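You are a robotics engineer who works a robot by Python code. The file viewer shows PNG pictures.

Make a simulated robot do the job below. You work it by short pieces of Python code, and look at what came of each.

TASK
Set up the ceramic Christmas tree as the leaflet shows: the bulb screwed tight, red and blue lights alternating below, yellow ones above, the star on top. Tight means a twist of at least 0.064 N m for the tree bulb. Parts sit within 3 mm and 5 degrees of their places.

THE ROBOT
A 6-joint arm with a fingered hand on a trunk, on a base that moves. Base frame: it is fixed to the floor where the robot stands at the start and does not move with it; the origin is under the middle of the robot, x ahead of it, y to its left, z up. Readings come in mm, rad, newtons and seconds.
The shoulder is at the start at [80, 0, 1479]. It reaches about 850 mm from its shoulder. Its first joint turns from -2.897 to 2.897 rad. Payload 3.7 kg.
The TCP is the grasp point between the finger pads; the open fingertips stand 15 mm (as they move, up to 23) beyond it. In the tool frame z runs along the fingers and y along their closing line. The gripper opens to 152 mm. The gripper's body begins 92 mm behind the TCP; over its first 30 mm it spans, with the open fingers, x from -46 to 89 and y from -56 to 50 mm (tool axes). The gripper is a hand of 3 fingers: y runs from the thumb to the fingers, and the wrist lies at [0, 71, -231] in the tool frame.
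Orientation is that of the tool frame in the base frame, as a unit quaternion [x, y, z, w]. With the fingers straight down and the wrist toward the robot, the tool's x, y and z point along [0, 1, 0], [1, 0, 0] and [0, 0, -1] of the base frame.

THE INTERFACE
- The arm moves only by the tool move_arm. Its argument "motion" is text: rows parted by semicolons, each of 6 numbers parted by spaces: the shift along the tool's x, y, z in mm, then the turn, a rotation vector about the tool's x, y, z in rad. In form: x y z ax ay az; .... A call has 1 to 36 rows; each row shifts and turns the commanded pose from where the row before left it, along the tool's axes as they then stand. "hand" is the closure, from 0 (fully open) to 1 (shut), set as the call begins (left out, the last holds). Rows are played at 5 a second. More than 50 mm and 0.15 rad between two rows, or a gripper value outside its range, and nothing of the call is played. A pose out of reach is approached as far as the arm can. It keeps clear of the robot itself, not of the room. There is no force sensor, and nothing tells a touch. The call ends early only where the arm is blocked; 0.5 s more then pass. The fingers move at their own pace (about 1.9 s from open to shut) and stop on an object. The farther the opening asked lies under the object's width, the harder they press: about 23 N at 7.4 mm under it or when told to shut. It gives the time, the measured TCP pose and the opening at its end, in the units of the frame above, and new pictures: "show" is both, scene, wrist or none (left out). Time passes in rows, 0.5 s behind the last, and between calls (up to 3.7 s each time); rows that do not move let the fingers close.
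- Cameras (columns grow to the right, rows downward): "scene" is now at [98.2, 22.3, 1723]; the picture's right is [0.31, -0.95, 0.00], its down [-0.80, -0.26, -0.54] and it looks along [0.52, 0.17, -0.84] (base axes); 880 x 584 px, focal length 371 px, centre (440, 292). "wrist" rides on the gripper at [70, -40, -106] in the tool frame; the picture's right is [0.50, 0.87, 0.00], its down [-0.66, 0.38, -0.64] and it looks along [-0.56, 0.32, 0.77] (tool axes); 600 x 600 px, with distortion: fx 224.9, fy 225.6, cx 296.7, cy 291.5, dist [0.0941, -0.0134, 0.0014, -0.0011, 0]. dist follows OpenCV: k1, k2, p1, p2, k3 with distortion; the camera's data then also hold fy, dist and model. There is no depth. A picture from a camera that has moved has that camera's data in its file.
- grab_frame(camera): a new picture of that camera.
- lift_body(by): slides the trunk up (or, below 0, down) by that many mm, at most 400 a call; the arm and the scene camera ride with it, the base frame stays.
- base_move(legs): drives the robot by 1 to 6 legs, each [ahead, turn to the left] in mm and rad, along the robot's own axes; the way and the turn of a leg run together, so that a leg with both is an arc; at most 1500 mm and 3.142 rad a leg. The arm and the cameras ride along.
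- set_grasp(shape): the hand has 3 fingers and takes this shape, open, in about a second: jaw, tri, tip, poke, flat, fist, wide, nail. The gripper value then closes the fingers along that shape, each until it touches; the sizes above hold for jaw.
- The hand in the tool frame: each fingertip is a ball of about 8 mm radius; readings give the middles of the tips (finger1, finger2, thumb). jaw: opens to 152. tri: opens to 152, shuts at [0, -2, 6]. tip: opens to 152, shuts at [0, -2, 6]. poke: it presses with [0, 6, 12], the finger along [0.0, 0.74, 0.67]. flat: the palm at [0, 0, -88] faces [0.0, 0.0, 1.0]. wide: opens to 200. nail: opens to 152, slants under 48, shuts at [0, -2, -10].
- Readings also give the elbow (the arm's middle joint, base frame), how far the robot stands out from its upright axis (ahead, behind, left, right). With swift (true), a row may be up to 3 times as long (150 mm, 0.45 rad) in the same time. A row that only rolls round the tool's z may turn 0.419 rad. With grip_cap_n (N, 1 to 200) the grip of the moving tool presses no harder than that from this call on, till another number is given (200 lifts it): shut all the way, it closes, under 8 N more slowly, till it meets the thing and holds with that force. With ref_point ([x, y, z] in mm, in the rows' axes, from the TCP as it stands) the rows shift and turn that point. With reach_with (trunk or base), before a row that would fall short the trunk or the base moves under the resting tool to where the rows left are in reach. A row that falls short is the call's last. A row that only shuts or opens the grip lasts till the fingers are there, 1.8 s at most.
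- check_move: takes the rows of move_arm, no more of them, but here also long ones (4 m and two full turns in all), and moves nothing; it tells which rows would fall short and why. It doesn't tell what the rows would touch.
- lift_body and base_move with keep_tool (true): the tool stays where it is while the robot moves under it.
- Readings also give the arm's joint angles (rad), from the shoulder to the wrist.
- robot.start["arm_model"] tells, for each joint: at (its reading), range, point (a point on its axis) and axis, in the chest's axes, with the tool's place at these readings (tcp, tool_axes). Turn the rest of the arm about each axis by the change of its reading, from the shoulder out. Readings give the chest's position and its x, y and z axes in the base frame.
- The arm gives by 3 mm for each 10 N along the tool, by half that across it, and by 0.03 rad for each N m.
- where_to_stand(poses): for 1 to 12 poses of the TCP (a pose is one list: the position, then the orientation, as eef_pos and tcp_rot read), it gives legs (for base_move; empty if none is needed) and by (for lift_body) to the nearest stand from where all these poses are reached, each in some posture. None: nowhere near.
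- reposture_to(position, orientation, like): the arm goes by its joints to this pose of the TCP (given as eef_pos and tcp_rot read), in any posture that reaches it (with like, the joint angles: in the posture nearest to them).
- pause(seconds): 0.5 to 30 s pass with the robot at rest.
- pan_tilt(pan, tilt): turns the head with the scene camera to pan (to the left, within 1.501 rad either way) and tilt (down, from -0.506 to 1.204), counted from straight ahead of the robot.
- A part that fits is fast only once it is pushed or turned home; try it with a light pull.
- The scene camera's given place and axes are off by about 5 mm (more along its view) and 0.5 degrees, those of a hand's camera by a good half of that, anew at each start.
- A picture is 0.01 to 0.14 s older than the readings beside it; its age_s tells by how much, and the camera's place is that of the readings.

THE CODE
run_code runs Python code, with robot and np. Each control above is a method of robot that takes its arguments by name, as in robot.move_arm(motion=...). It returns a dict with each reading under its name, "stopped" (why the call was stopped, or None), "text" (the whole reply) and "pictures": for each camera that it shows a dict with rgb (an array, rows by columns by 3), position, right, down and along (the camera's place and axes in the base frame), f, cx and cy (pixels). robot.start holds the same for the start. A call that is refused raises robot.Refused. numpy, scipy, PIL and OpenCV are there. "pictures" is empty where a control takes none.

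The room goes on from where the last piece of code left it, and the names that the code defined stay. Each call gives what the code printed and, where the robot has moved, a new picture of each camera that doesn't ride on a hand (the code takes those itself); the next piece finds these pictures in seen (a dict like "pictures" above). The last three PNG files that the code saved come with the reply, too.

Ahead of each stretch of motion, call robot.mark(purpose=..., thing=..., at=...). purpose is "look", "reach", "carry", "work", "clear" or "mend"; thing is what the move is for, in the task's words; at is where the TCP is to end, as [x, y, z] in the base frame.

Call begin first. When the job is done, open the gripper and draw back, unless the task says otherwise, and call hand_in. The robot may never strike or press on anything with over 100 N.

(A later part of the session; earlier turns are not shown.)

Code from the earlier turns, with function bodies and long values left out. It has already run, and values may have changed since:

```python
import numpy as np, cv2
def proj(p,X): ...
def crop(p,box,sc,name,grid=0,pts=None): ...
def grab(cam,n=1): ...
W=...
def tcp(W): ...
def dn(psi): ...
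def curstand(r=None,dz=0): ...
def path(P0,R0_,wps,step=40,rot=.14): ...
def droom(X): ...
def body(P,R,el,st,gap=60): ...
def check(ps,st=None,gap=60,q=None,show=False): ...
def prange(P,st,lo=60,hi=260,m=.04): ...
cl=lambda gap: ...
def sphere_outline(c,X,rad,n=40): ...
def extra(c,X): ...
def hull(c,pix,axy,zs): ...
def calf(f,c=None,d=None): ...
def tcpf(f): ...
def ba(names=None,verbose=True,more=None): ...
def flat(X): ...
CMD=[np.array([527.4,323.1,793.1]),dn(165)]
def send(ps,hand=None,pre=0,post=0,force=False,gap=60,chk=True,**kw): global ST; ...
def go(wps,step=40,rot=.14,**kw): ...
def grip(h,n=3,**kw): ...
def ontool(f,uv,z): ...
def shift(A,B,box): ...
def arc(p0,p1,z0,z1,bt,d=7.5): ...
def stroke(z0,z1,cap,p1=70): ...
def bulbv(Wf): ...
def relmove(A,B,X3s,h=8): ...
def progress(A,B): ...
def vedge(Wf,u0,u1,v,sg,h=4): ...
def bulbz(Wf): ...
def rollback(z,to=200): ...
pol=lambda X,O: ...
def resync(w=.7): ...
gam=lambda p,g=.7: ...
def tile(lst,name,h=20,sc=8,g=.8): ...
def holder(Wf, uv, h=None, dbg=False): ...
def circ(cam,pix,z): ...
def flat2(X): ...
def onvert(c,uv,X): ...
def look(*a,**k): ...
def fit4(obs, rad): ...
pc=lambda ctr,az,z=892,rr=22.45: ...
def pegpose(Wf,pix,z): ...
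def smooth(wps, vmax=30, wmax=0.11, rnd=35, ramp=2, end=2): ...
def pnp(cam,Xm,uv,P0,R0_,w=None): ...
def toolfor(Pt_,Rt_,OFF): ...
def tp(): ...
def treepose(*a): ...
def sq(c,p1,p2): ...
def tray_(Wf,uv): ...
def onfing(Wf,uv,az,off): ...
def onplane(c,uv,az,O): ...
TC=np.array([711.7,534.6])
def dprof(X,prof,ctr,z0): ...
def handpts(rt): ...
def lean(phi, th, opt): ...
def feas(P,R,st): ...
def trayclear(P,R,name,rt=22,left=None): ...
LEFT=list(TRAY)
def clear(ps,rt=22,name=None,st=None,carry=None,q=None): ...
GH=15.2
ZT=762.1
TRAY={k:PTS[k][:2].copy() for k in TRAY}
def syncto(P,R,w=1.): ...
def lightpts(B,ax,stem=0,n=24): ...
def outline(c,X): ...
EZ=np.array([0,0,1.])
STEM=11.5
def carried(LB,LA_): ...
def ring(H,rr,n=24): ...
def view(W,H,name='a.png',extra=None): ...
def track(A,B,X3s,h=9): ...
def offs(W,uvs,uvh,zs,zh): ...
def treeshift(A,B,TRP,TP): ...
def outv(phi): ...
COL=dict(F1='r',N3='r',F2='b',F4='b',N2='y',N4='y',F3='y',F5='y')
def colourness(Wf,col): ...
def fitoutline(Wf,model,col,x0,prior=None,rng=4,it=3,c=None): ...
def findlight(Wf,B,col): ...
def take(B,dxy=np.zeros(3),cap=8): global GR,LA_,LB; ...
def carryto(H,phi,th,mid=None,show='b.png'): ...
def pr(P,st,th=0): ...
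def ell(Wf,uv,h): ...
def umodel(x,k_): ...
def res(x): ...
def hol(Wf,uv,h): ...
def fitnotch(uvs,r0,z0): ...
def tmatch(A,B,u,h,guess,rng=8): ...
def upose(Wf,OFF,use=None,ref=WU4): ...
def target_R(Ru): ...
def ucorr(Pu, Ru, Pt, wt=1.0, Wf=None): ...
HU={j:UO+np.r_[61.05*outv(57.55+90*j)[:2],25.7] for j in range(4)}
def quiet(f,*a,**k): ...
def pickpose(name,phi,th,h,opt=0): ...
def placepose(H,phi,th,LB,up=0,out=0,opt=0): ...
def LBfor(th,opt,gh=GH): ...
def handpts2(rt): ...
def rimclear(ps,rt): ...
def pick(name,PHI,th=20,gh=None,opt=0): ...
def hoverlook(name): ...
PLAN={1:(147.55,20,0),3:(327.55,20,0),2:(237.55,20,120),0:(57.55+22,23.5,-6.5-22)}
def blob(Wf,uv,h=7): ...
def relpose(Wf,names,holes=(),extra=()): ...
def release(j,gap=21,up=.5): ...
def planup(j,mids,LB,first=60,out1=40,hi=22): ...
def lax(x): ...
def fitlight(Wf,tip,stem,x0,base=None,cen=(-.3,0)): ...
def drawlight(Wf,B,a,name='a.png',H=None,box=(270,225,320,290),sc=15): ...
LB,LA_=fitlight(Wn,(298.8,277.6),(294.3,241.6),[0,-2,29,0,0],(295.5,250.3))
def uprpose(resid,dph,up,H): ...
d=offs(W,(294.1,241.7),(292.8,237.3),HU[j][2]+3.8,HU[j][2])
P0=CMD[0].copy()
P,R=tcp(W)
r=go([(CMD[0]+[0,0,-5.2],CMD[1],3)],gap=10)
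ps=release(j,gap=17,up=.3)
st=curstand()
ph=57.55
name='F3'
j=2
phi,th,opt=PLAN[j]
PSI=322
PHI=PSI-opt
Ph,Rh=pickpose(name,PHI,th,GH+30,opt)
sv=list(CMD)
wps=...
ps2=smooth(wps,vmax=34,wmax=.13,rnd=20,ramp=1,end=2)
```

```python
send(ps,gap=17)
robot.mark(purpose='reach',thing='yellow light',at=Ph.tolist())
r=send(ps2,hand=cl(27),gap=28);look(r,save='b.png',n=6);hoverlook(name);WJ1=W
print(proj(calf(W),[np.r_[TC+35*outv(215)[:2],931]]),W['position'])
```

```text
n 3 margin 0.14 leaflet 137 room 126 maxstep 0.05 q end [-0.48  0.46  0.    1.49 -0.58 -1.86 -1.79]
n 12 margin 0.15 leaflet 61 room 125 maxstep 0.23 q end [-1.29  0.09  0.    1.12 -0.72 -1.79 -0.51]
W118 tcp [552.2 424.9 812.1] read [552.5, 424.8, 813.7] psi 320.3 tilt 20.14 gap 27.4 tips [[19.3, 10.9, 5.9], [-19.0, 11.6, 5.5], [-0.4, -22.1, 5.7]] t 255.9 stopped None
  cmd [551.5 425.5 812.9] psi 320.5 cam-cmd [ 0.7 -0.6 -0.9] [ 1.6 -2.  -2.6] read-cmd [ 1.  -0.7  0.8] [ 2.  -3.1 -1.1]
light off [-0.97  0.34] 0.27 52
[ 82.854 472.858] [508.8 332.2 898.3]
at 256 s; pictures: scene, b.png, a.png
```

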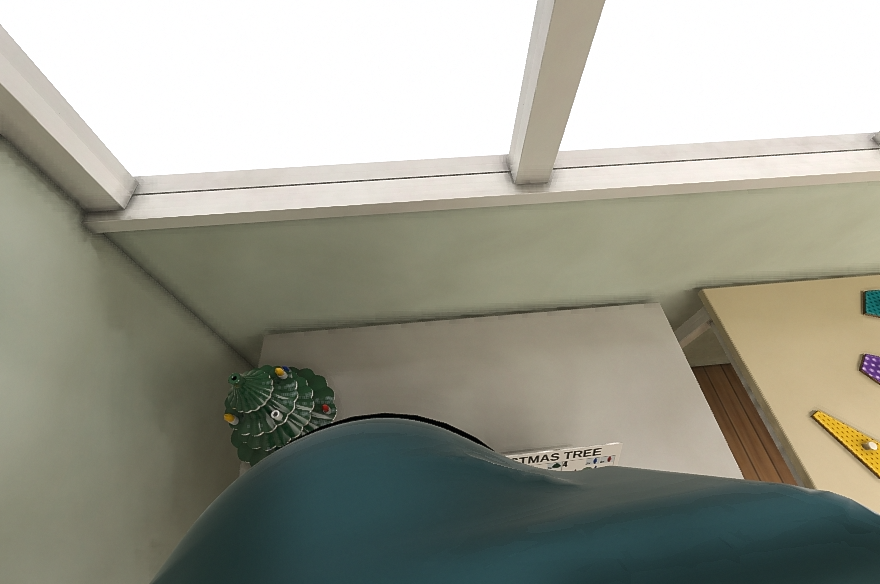

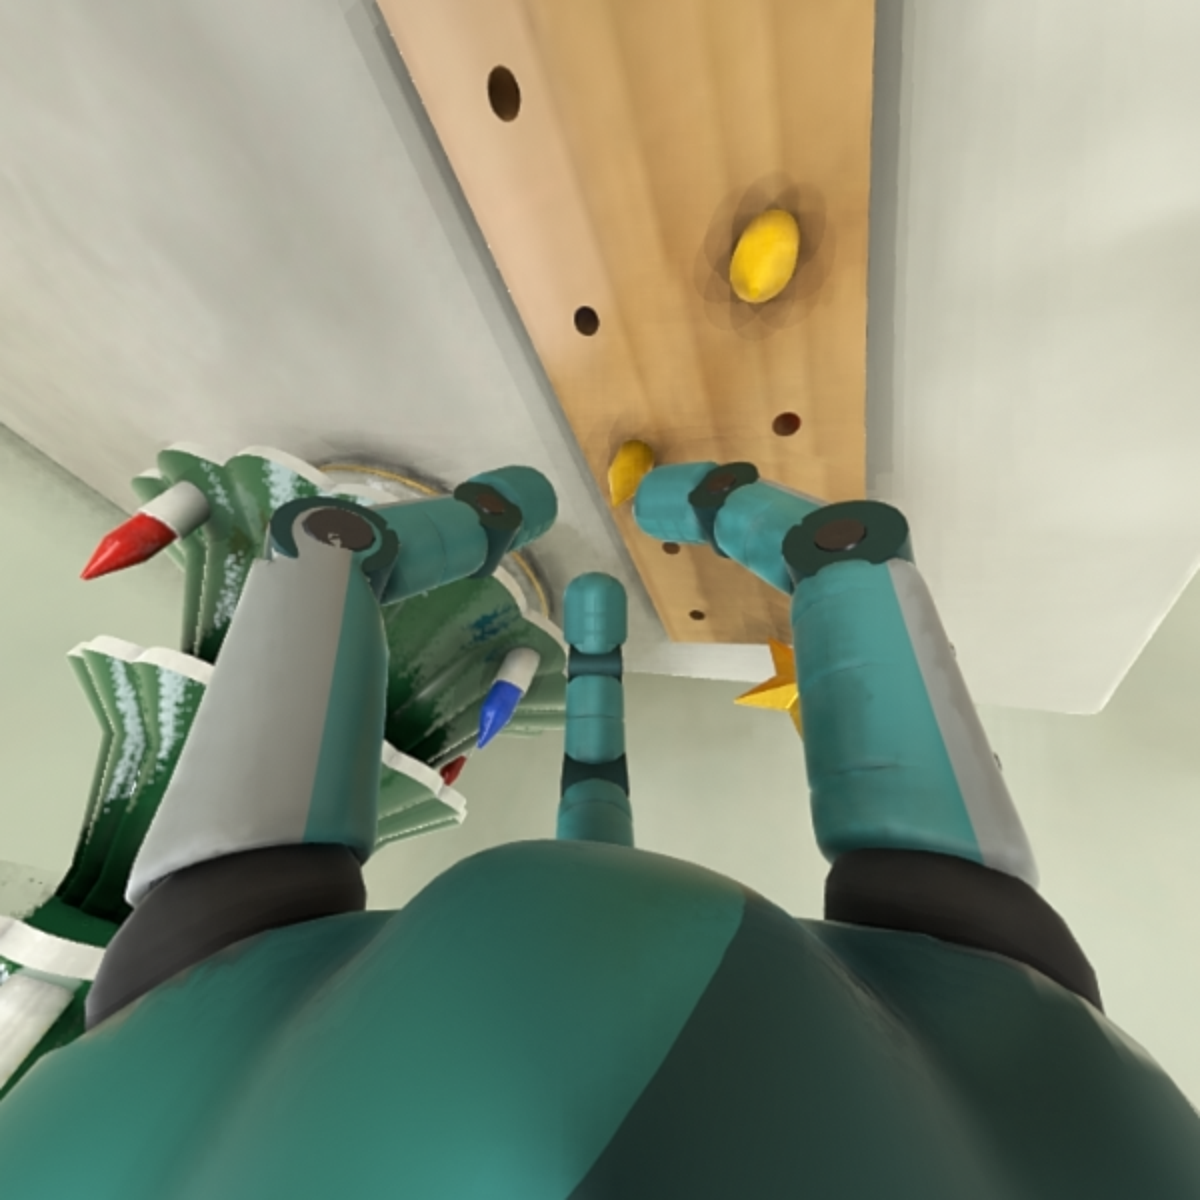

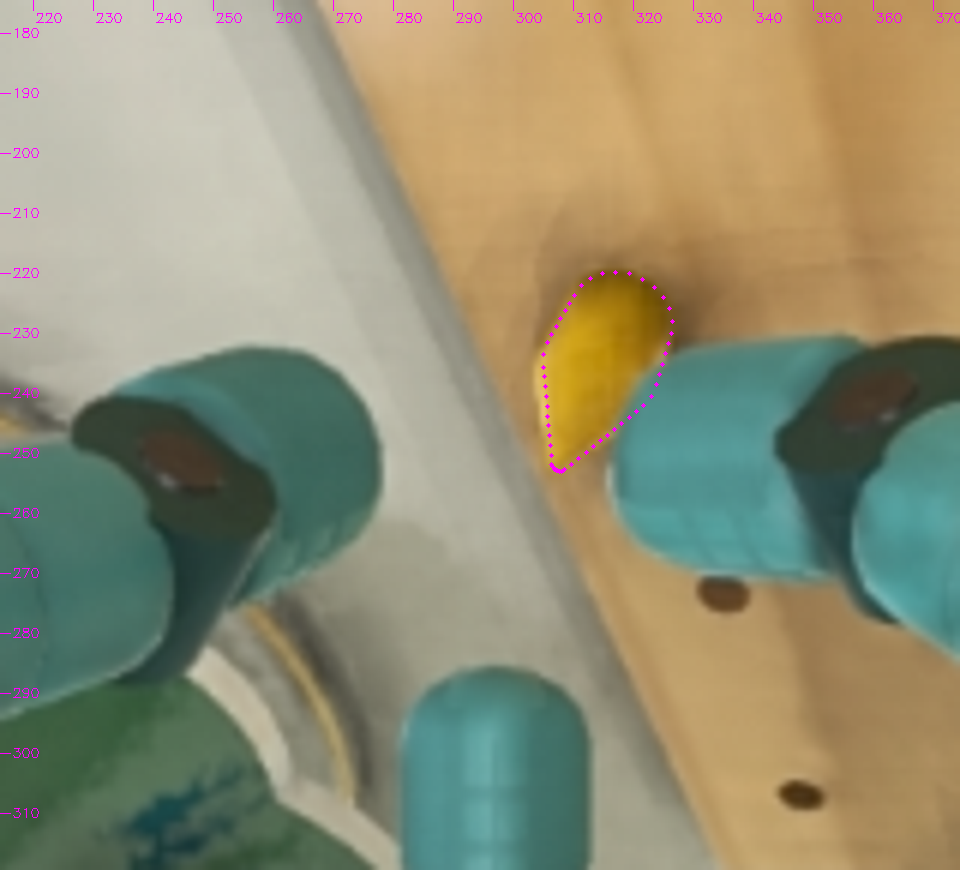

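```python
Wn=grab('wrist',16);c=calf(Wn)
crop(gam(Wn,.5),(0,415,90,505),11,'a.png',grid=10)
pts=np.vstack([proj(c,ring(np.r_[TC,930.6],35.3,90)),proj(c,ring(np.r_[TC,933.5],74,120))])
crop(gam(Wn,.5),(0,415,90,505),11,'b.png',grid=10,pts=pts)
```

```text
at 256 s; pictures: a.png, b.png
```

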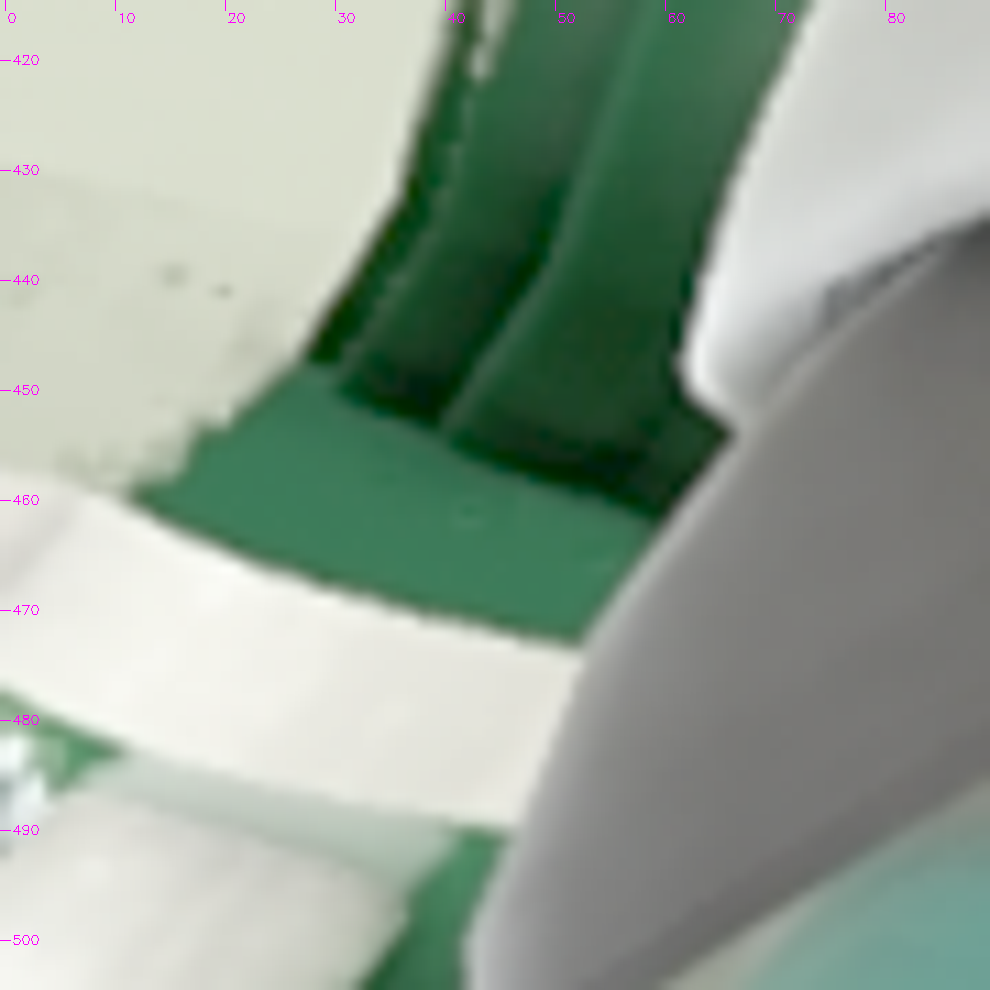

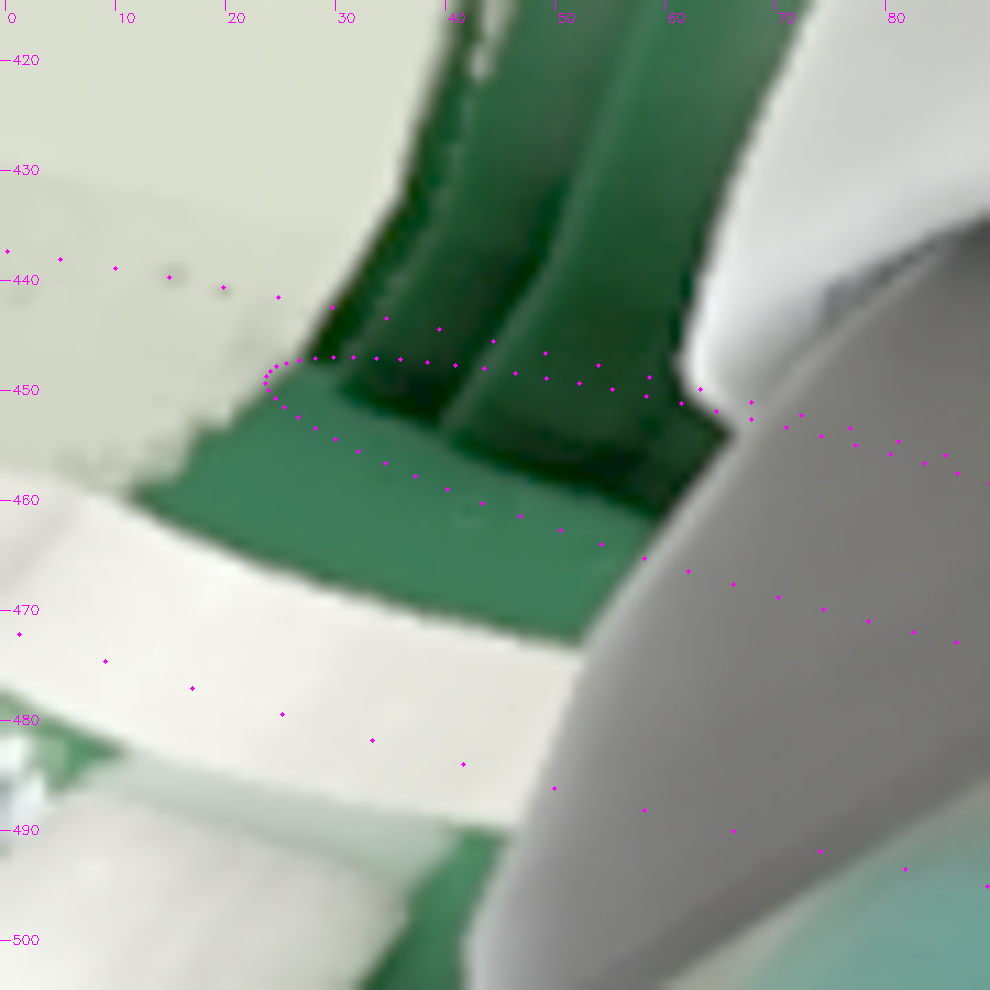

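```python
def pick2(name,PHI,th,opt,gh=13.7,stop=3.5):
    B=np.r_[TRAY[name],ZT];d=findlight(W,B,COL[name]);P,R=tcp(W)
    syncto(P-d,R,.85)
    Pg,Rg=pickpose(name,PHI,th,gh,opt)
    robot.mark(purpose='reach',thing='yellow light',at=Pg.tolist())
    ps=path(*CMD,[(Pg+[0,0,15],Rg,18),(Pg+[0,0,stop],Rg,6)]);m=clear(ps,rt=22,name=name);assert min(m.values())>2
    r=send(ps,gap=24,hand=cl(23.5));look(r,save=None,n=5);d=findlight(W,B,COL[name]);P,R=tcp(W)
    err=B+d+[0,0,gh]-(P+R@[0,0,6]);print('centre error',err.round(1))
    crop(gam(W,.9),(245,215,350,320),7,'a.png',grid=10,pts=outline(calf(W),lightpts(B+d,EZ)))
    return err,B+d
err,B=pick2(name,PHI,th,opt)
try:
    Pt,Rt=relpose(W,('F3','N2'),('F1','F2','N3','F5'));print(pickpose(name,PHI,th,13.7,opt)[0]-Pt)
except Exception as e: print(e)
crop(W,(0,0,600,600),1.6,'b.png')
```

```text
light off [-0.97  0.34] 0.27 52
{'tree': 39.0, 'tray': 24.7, 'placed': 56.7, 'upper': 99.0}
n 3 margin 0.28 leaflet 95 room 239 maxstep 0.12 q end [-1.29  0.16  0.    0.91 -0.71 -1.68 -0.42]
W119 tcp [551.  424.8 786.2] read [550.5, 425.4, 786.1] psi 320.4 tilt 20.01 gap 23.0 tips [[17.2, 10.2, 5.6], [-16.9, 10.4, 6.6], [0.8, -19.6, 6.4]] t 257.0 stopped None
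  cmd [551.5 425.5 784.9] psi 320.5 cam-cmd [-0.5 -0.6  1.2] [ 2.7  0.9 -1.1] read-cmd [-1.  -0.1  1.2] [ 2.9 -0.5 -0.7]
light off [-0.91 -0.28] 0.47 58
centre error [-0.4  0.3 -4.7]
Residuals are not finite in the initial point.
at 257 s; pictures: scene, a.png, b.png
```

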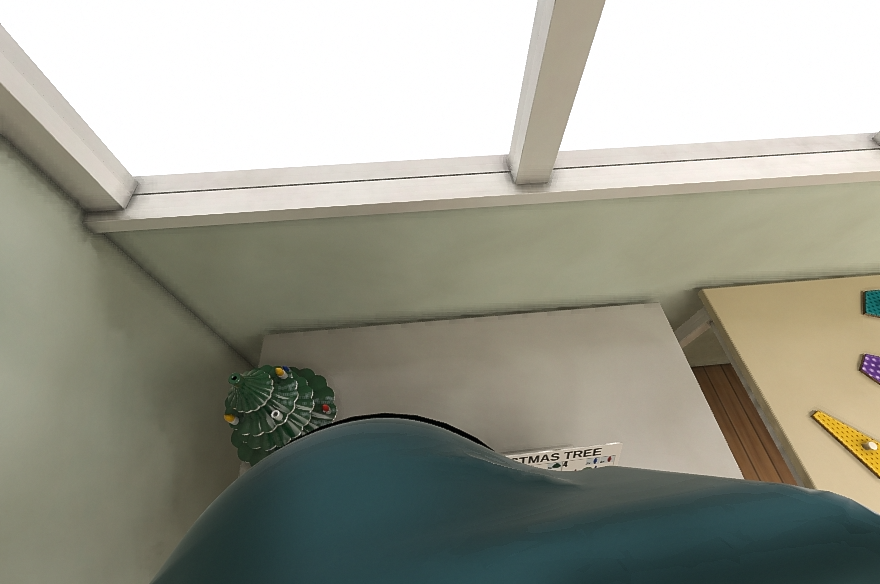

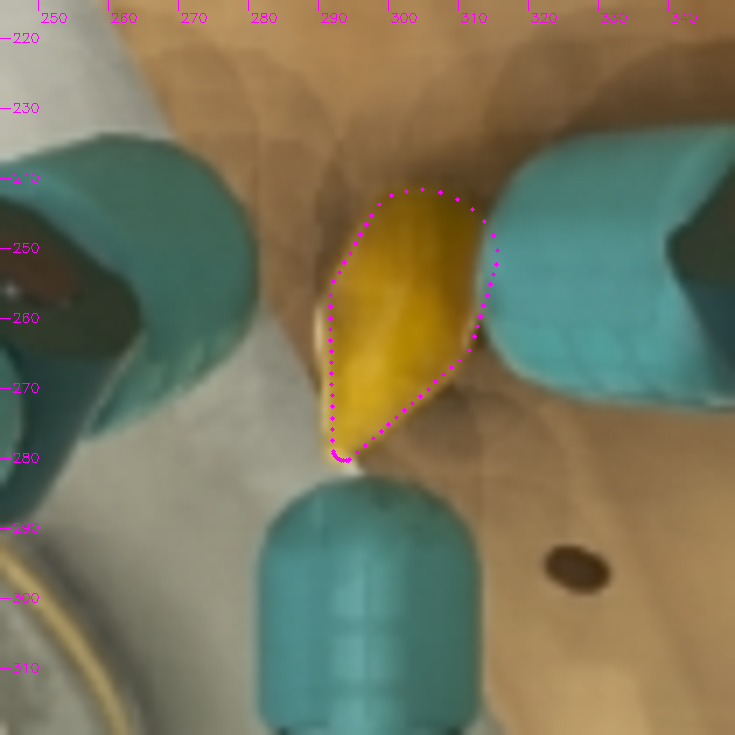

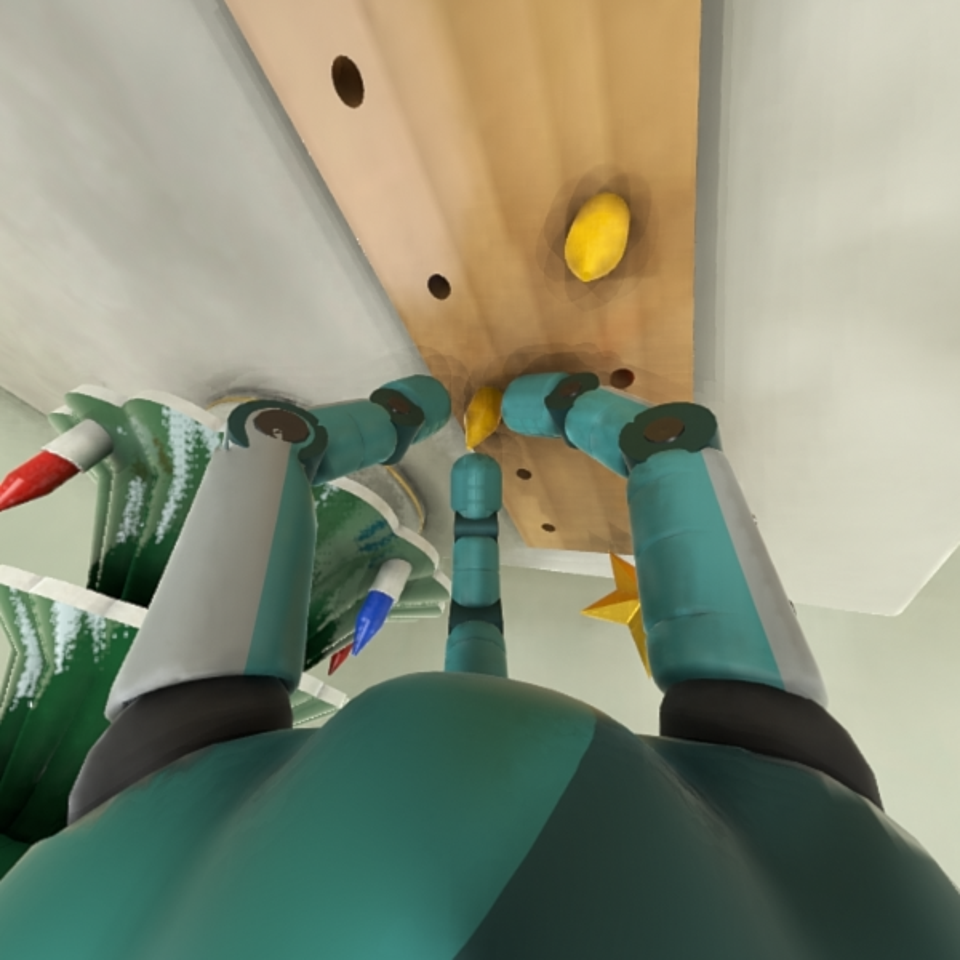

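```python
go([(CMD[0]+[-.2,.3,-4.4],CMD[1])],gap=24)
r=grip(1.0,4,grip_cap_n=6);look(r,save=None,n=5)
crop(gam(W,.9),(245,215,350,320),7,'a.png',grid=10)
LB=LBfor(20,120,13.8);LA_=lean(0,20,120).T@EZ;print(LB)
P,R=tcp(W);print(proj(calf(W),P+R@(LB+LA_*27.5)))
pl,m=planup(2,[(np.array([600,425,930.]),lean(220,20,120))],LB,first=55,out1=36,hi=20)
```

```text
n 1 margin 0.35 leaflet 95 room 239 maxstep 0.05 q end [-1.29  0.17  0.    0.87 -0.7  -1.66 -0.4 ]
W120 tcp [550.9 426.2 781.6] read [550.2, 426.1, 782.1] psi 320.4 tilt 20.05 gap 7.8 tips [[11.8, 6.9, 6.1], [-11.1, 7.1, 6.6], [0.1, -11.2, 6.4]] t 259.1 stopped None
  cmd [551.3 425.8 780.5] psi 320.5 cam-cmd [-0.4  0.4  1.1] [ 2.  -0.1 -1.2] read-cmd [-1.1  0.3  1.6] [ 2.   1.6 -1.6]
[ 4.088  2.36  18.968]
[289.991 284.499]
{'tree': 45.8, 'tray': 60.9, 'placed': 60.2, 'upper': 6.7}
[551. 426. 789.] 320 [-1.29  0.15  0.    0.94 -0.71 -1.7  -0.43] 0.31 [ 473.  231. 1146.] 96
[551. 426. 797.] 320 [-1.29  0.13  0.    1.   -0.71 -1.73 -0.46] 0.28 [ 474.  224. 1144.] 96
[551. 426. 814.] 320 [-1.29  0.09  0.    1.12 -0.72 -1.79 -0.52] 0.21 [ 477.  213. 1142.] 97
[557. 426. 846.] 323 [-1.27  0.03  0.    1.34 -0.77 -1.87 -0.66] 0.14 [ 482.  192. 1138.] 95
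[572. 425. 876.] 328 [-1.23 -0.04  0.    1.54 -0.85 -1.86 -0.86] 0.15 [ 488.  168. 1136.] 85
[588. 425. 907.] 334 [-1.18 -0.1   0.    1.71 -0.9  -1.81 -1.05] 0.19 [ 492.  149. 1135.] 75
[605. 427. 936.] 340 [-1.11 -0.14  0.    1.86 -0.93 -1.75 -1.25] 0.26 [ 492.  136. 1135.] 73
[624. 435. 963.] 346 [-1.02 -0.14  0.    1.97 -0.91 -1.66 -1.44] 0.35 [ 491.  133. 1135.] 91
[643. 444. 989.] 351 [-0.92 -0.13  0.    2.06 -0.86 -1.57 -1.64] 0.43 [ 490.  137. 1135.] 120
[ 662.  457. 1009.] 356 [-0.83 -0.09  0.    2.1  -0.8  -1.51 -1.8 ] 0.47 [ 492.  151. 1135.] 124
[ 674.  474. 1007.] 356 [-0.8  -0.04  0.    2.04 -0.78 -1.49 -1.82] 0.52 [ 497.  168. 1136.] 119
[ 677.  480. 1001.] 356 [-0.8  -0.03  0.    2.   -0.78 -1.46 -1.8 ] 0.54 [ 498.  172. 1136.] 118
n 12 margin 0.14 leaflet 73 room 239 maxstep 0.21 q end [-0.8  -0.03  0.    2.   -0.78 -1.46 -1.8 ]
at 259 s; pictures: scene, a.png
```

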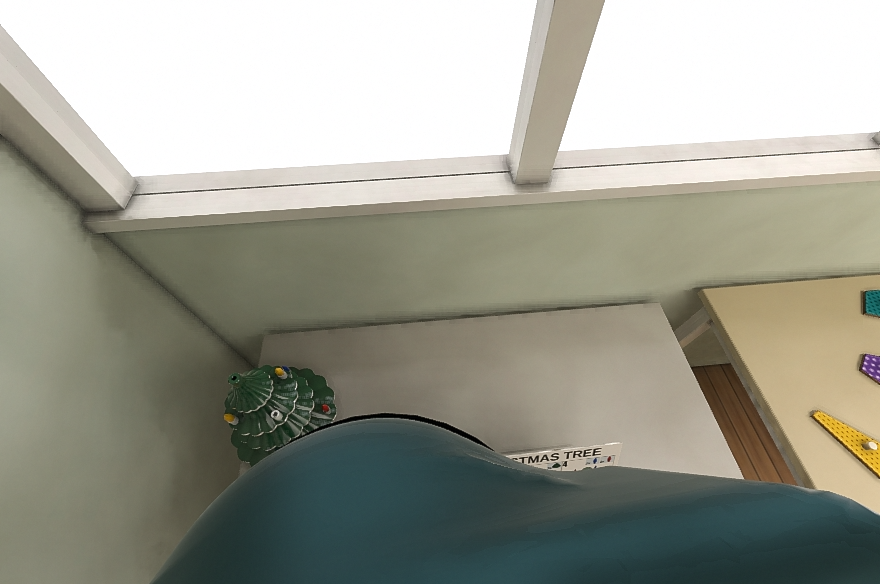

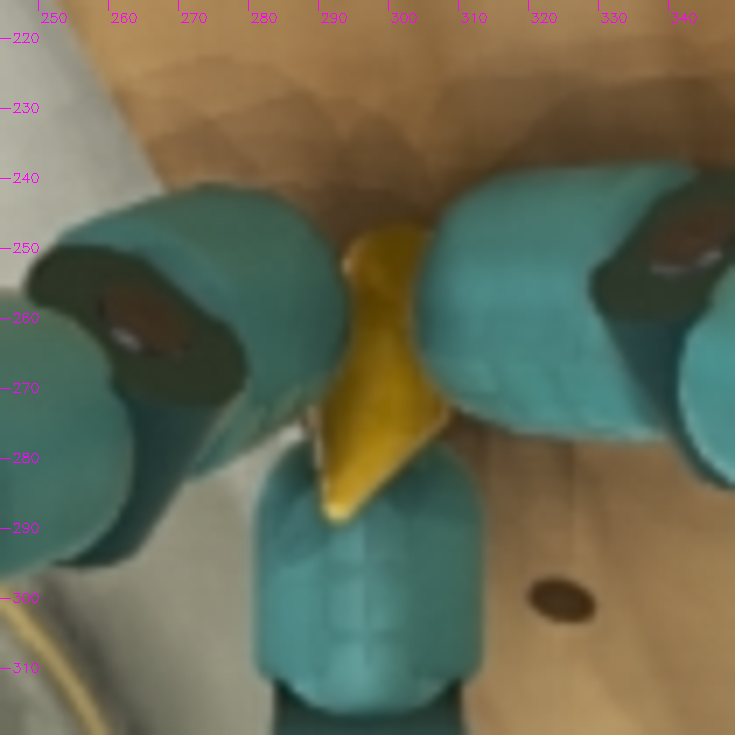

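```python
LEFT.remove(name)
robot.mark(purpose='carry',thing='yellow light',at=placepose(HU[j],phi,th,LB,0,0,opt)[0].tolist())
r=send(pl,gap=12);look(r,save=None,n=6);view(W,HU[j]);P,R=tcp(W);print(P+R@(LB-LA_*STEM)-HU[j])
```

```text
n 12 margin 0.14 leaflet 73 room 239 maxstep 0.21 q end [-0.8  -0.03  0.    2.   -0.78 -1.46 -1.8 ]
W121 tcp [ 676.   481.1 1001.3] read [676.9, 481.5, 1000.6] psi 355.9 tilt 19.82 gap 7.8 tips [[11.1, 7.4, 5.8], [-10.5, 5.7, 5.9], [0.1, -11.2, 6.4]] t 261.9 stopped None
  cmd [ 677.1  480.1 1000.9] psi 356.0 cam-cmd [-1.1  1.   0.4] [-3.4  0.5 -3. ] read-cmd [-0.2  1.4 -0.3] [-1.4 -2.  -2.2]
[-1.966 -0.397 10.368]
at 262 s; pictures: scene, a.png
```

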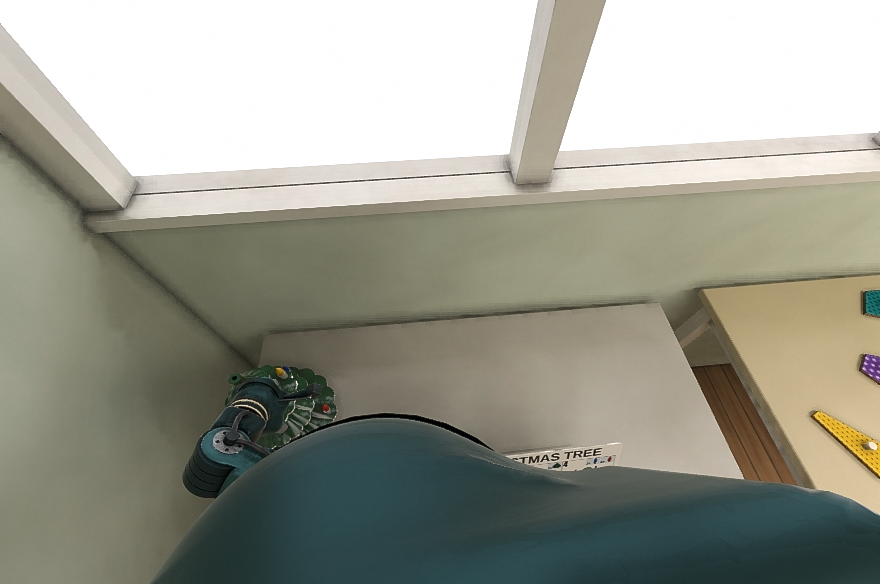

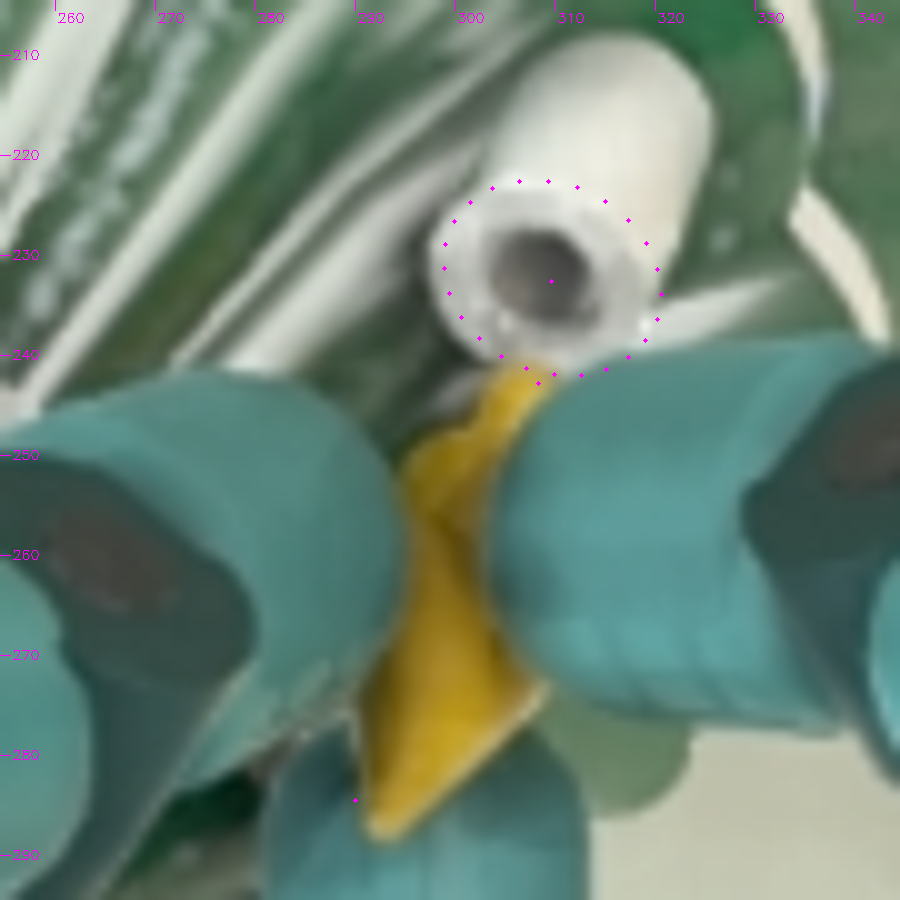

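```python
LB,LA_=fitlight(W,(293.0,287.2),(307.3,244.2),[4,2,19,-.3,-.17],None,(.8,.4))
P,R=tcp(W);print('axis',R@LA_);zs=(P+R@(LB-LA_*STEM))[2]
d=offs(W,(307.3,244.2),(308.5,232.4),zs,HU[j][2]);print(zs,d)
P0=CMD[0].copy();dz=HU[j][2]+3.5-zs
r=go([(P0+d+[0,0,dz],CMD[1],5)],gap=12)
look(r,save=None,n=5);view(W,HU[j]);P,R=tcp(W);print((P+R@(LB-LA_*STEM))-HU[j])
```

```text
[ 3.72  2.45 17.45 -0.28 -0.12] [-0.2 -0.1 -0.3 -0.1  0.4  1.3] sd [0.45 0.37 0.8  0.02 0.01]
axis [-0.06  -0.022  0.998]
971.9130566222728 [2.481 0.539 0.   ]
n 2 margin 0.56 leaflet 118 room 256 maxstep 0.02 q end [-0.79 -0.03  0.    1.97 -0.78 -1.43 -1.79]
W122 tcp [678.1 480.4 993. ] read [677.8, 482.0, 992.7] psi 355.8 tilt 19.97 gap 7.8 tips [[11.1, 7.4, 5.8], [-10.5, 5.7, 5.9], [0.1, -11.2, 6.4]] t 262.6 stopped None
  cmd [679.6 480.6 992.5] psi 356.0 cam-cmd [-1.5 -0.2  0.4] [-2.2 -2.5 -3.6] read-cmd [-1.8  1.4  0.2] [-1.4 -2.  -2.2]
[ 0.584 -0.828  3.577]
at 263 s; pictures: scene, a.png
```

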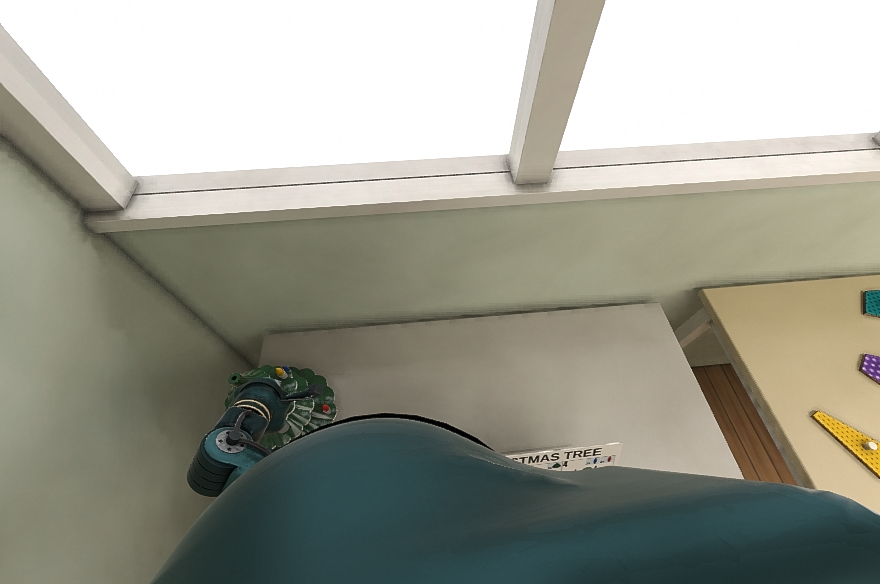

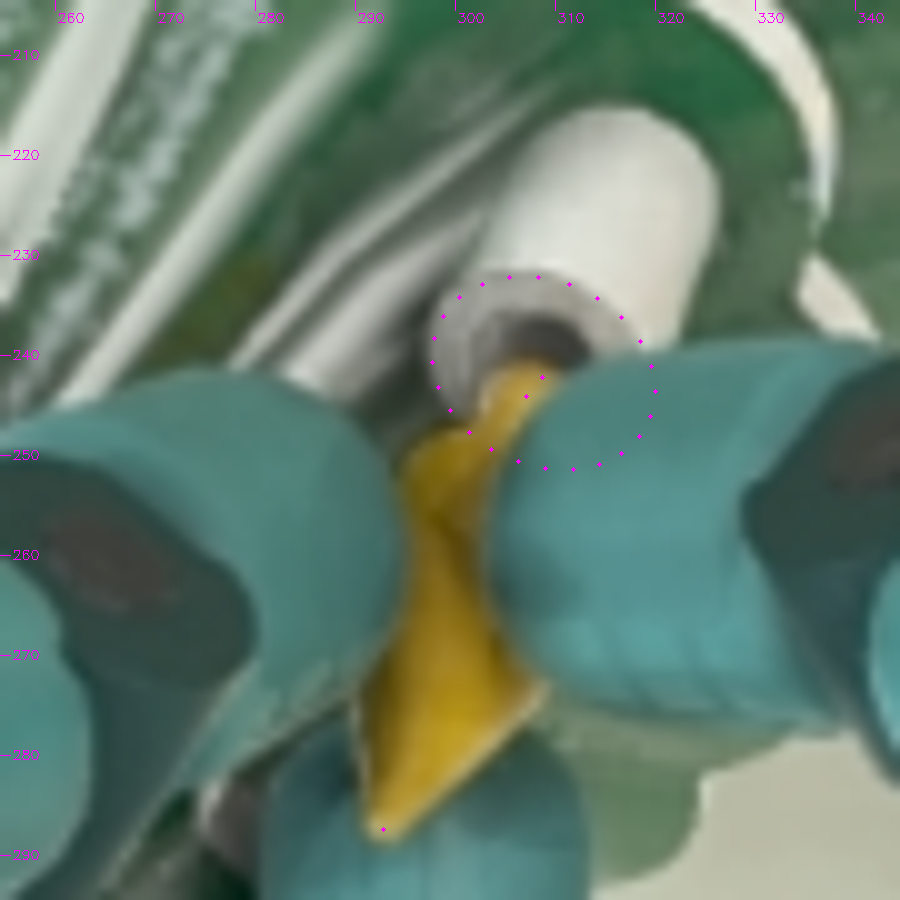

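```python
d=offs(W,(307.3,244.2),(308.1,241.4),HU[j][2]+3.3,HU[j][2]);print(d)
P0=CMD[0].copy()
r=go([(P0+d*.6+[0,0,-3],CMD[1],5),(P0+d*.6+[.5,.2,-14.3],CMD[1],4)],gap=12)
look(r,save=None,n=5);view(W,HU[j]);P,R=tcp(W);print((P+R@LB)-HU[j])
```

```text
[0.222 0.36  0.   ]
n 4 margin 0.58 leaflet 118 room 256 maxstep 0.02 q end [-0.79 -0.04  0.    1.92 -0.78 -1.39 -1.75]
W123 tcp [679.3 480.4 979.5] read [678.5, 480.6, 979.2] psi 355.9 tilt 20.02 gap 7.8 tips [[11.2, 7.4, 5.4], [-10.5, 5.7, 5.9], [0.1, -11.2, 6.4]] t 263.7 stopped None
  cmd [680.3 481.  978.2] psi 356.0 cam-cmd [-1.  -0.7  1.2] [-1.3 -2.6 -3.1] read-cmd [-1.8 -0.4  1. ] [ 0.  -3.8 -0.9]
[ 1.017 -1.103  1.537]
at 264 s; pictures: scene, a.png
```

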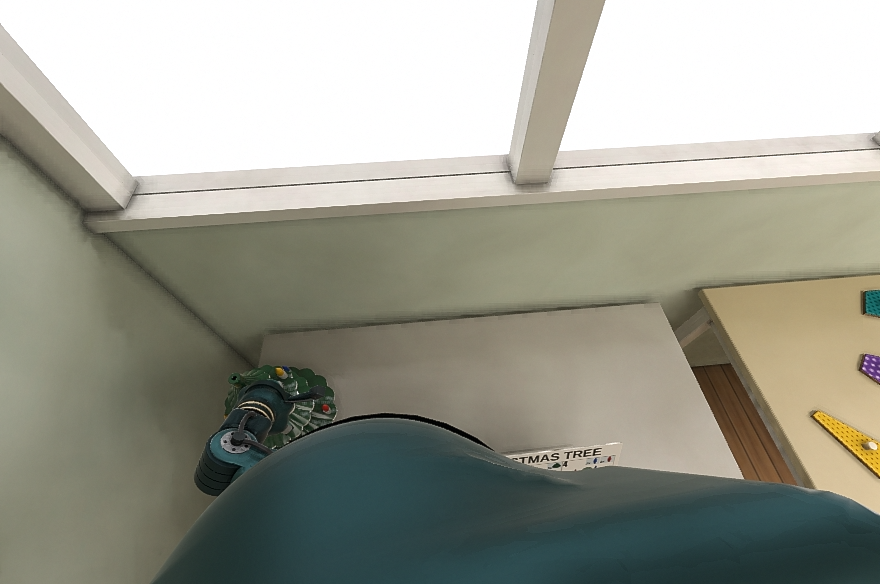

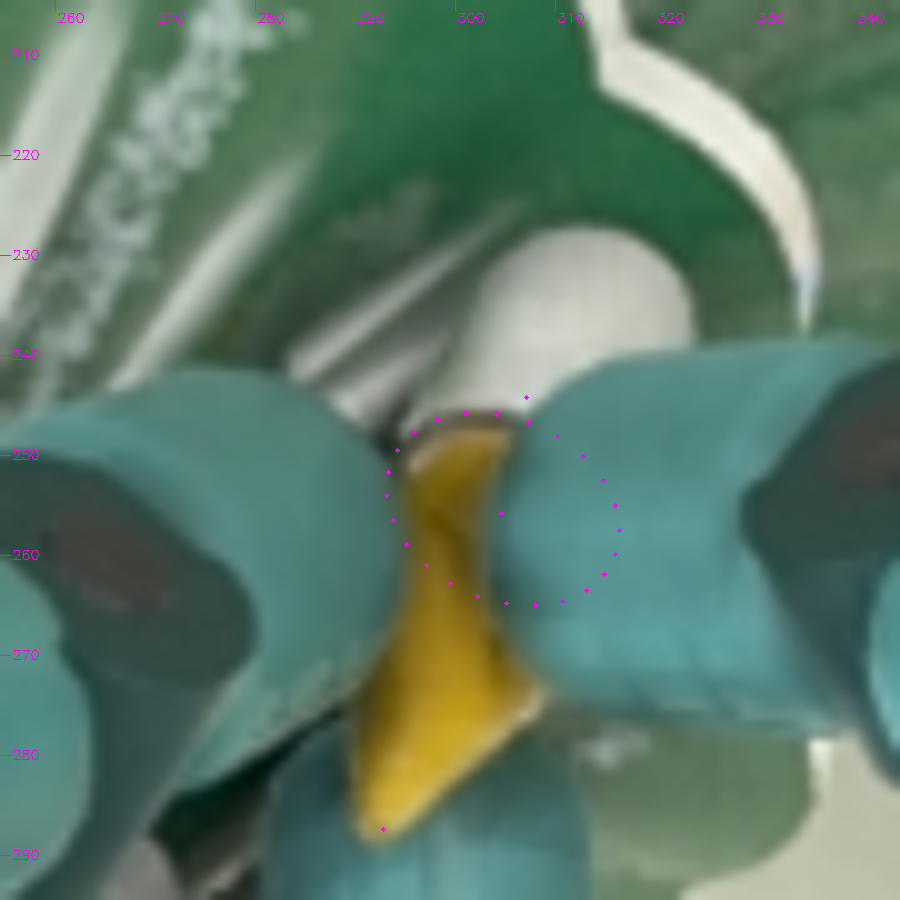

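```python
ps=release(j,gap=20,up=.3)
PLAN[0]=(57.55+28,21.5,-6.8-28)
name='N2';j=0;phi,th,opt=PLAN[j];PSI=8;PHI=PSI-opt
Ph,Rh=pickpose(name,PHI,th,GH+30,opt)
sv=list(CMD);CMD[0],CMD[1]=ps[-1]
wps=[(ps[-1][0]+30*outv(237)+[0,0,3],lean(240,17,118)),(np.array([595,410,925.]),dn(3)),(Ph+[12,6,40],lean(PHI,17,opt)),(Ph,Rh)]
ps2=smooth(wps,vmax=34,wmax=.125,rnd=20,ramp=1,end=2);CMD[0],CMD[1]=sv
m=clear(ps2,rt=22,name=name);check(ps+ps2,show=True,gap=28);print(feas(*pickpose(name,PHI,th,13.8,opt),curstand()))
```

```text
n 1 margin 0.61 leaflet 119 room 257 maxstep 0.01 q end [-0.79 -0.04  0.    1.92 -0.78 -1.4  -1.75]
W124 tcp [680.  480.2 977.4] read [678.9, 481.0, 977.4] psi 355.9 tilt 19.97 gap 19.7 tips [[16.2, 9.1, 6.6], [-15.8, 8.3, 6.4], [-0.5, -18.8, 6.2]] t 265.3 stopped None
  cmd [680.  480.6 978.5] psi 356.0 cam-cmd [-0.  -0.4 -1.1] [-2.8 -3.3 -2.7] read-cmd [-1.1  0.4 -1.1] [-2.4 -0.5 -3.5]
{'tree': 67.7, 'tray': 69.4, 'placed': 17.3, 'upper': 23.8}
[680. 480. 984.] 356 [-0.79 -0.04  0.    1.94 -0.78 -1.41 -1.76] 0.6 [ 498.  169. 1136.] 119
[679. 480. 989.] 356 [-0.79 -0.04  0.    1.96 -0.78 -1.42 -1.77] 0.58 [ 498.  170. 1136.] 119
[ 677.  476. 1007.] 356 [-0.79 -0.03  0.    2.03 -0.78 -1.48 -1.82] 0.53 [ 498.  171. 1136.] 118
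[ 669.  464. 1008.] 357 [-0.8  -0.06  0.    2.07 -0.76 -1.51 -1.85] 0.49 [ 496.  163. 1135.] 121
[652. 446. 998.] 358 [-0.82 -0.09  0.    2.09 -0.74 -1.56 -1.87] 0.45 [ 493.  152. 1135.] 124
[635. 435. 976.] 360 [-0.86 -0.1   0.    2.04 -0.73 -1.58 -1.87] 0.42 [ 492.  148. 1135.] 125
[617. 424. 953.] 1 [-0.89 -0.11  0.    1.98 -0.71 -1.6  -1.86] 0.41 [ 491.  146. 1135.] 114
[599. 413. 931.] 3 [-0.93 -0.11  0.    1.91 -0.69 -1.62 -1.85] 0.39 [ 491.  145. 1135.] 101
[581. 403. 909.] 4 [-0.95 -0.11  0.    1.84 -0.64 -1.62 -1.84] 0.39 [ 491.  145. 1135.] 90
[561. 393. 888.] 5 [-0.96 -0.1   0.    1.77 -0.58 -1.61 -1.84] 0.39 [ 492.  148. 1135.] 84
[542. 383. 866.] 6 [-0.98 -0.09  0.    1.68 -0.52 -1.6  -1.84] 0.41 [ 492.  152. 1135.] 83
[527. 376. 841.] 7 [-0.99 -0.07  0.    1.56 -0.46 -1.55 -1.83] 0.45 [ 492.  160. 1135.] 86
[521. 373. 823.] 6 [-0.99 -0.04  0.    1.45 -0.44 -1.51 -1.81] 0.5 [ 493.  168. 1136.] 90
[518. 371. 813.] 6 [-0.98 -0.03  0.    1.4  -0.43 -1.48 -1.8 ] 0.53 [ 494.  173. 1136.] 92
n 14 margin 0.39 leaflet 83 room 254 maxstep 0.12 q end [-0.98 -0.03  0.    1.4  -0.43 -1.48 -1.8 ]
[(np.float64(0.65), [-0.4, -1.4, -1.7], 100, 276)]
at 265 s; pictures: scene, a.png
```

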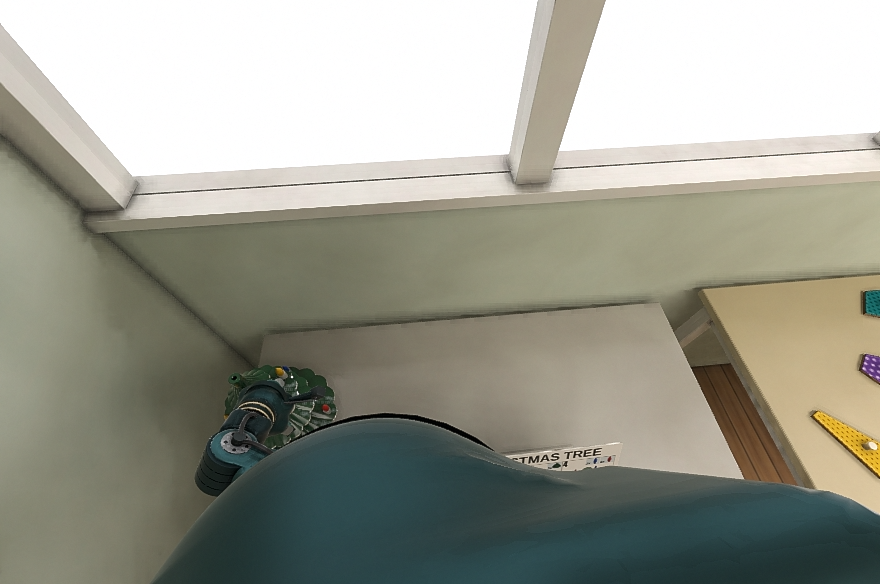

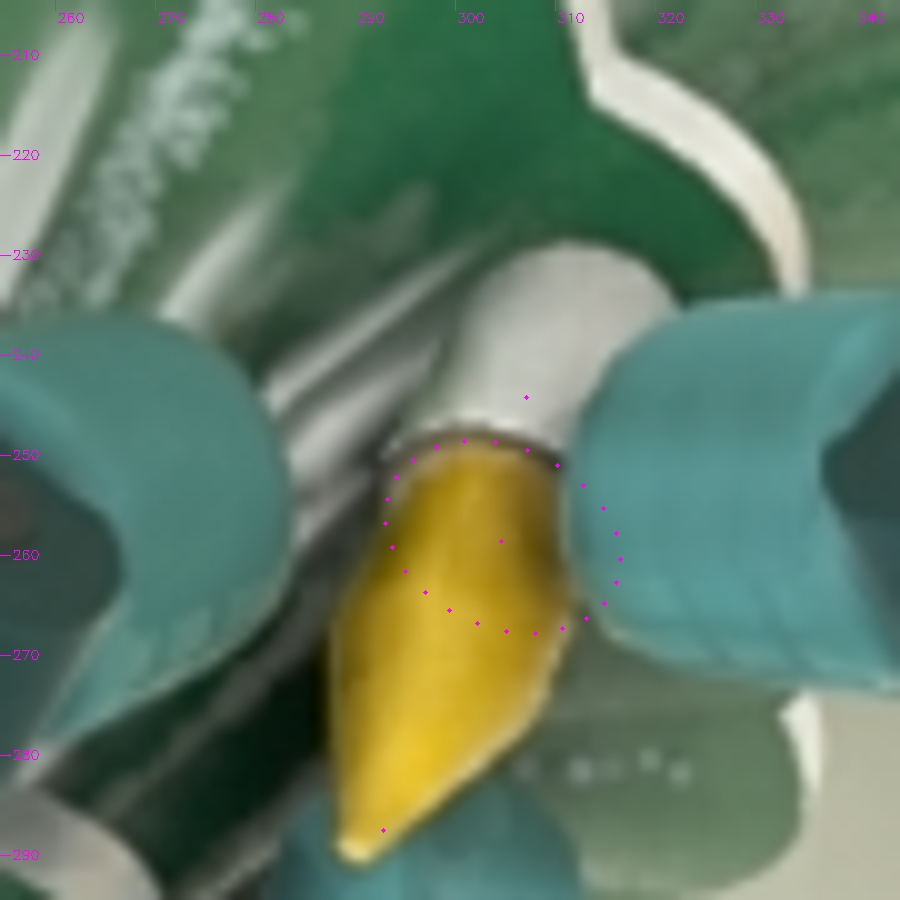

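```python
send(ps,gap=20)
robot.mark(purpose='reach',thing='yellow light',at=Ph.tolist())
r=send(ps2,hand=cl(27),gap=28);look(r,save='b.png',n=6);hoverlook(name);WSTAR7=W
```

```text
n 3 margin 0.53 leaflet 118 room 254 maxstep 0.07 q end [-0.79 -0.03  0.    2.03 -0.78 -1.48 -1.82]
n 11 margin 0.39 leaflet 83 room 263 maxstep 0.12 q end [-0.98 -0.03  0.    1.4  -0.43 -1.48 -1.8 ]
W125 tcp [517.4 370.3 812.2] read [517.4, 369.6, 813.4] psi 5.9 tilt 21.70 gap 26.9 tips [[19.0, 10.8, 7.4], [-18.8, 11.3, 6.3], [-0.2, -22.8, 5.6]] t 269.0 stopped None
  cmd [518.1 371.3 812.9] psi 6.0 cam-cmd [-0.8 -1.1 -0.7] [-6.7 -1.6 -0.5] read-cmd [-0.7 -1.7  0.5] [-5.1 -4.1 -0.1]
light off [0.84 0.97] 0.4 31
at 269 s; pictures: scene, b.png, a.png
```

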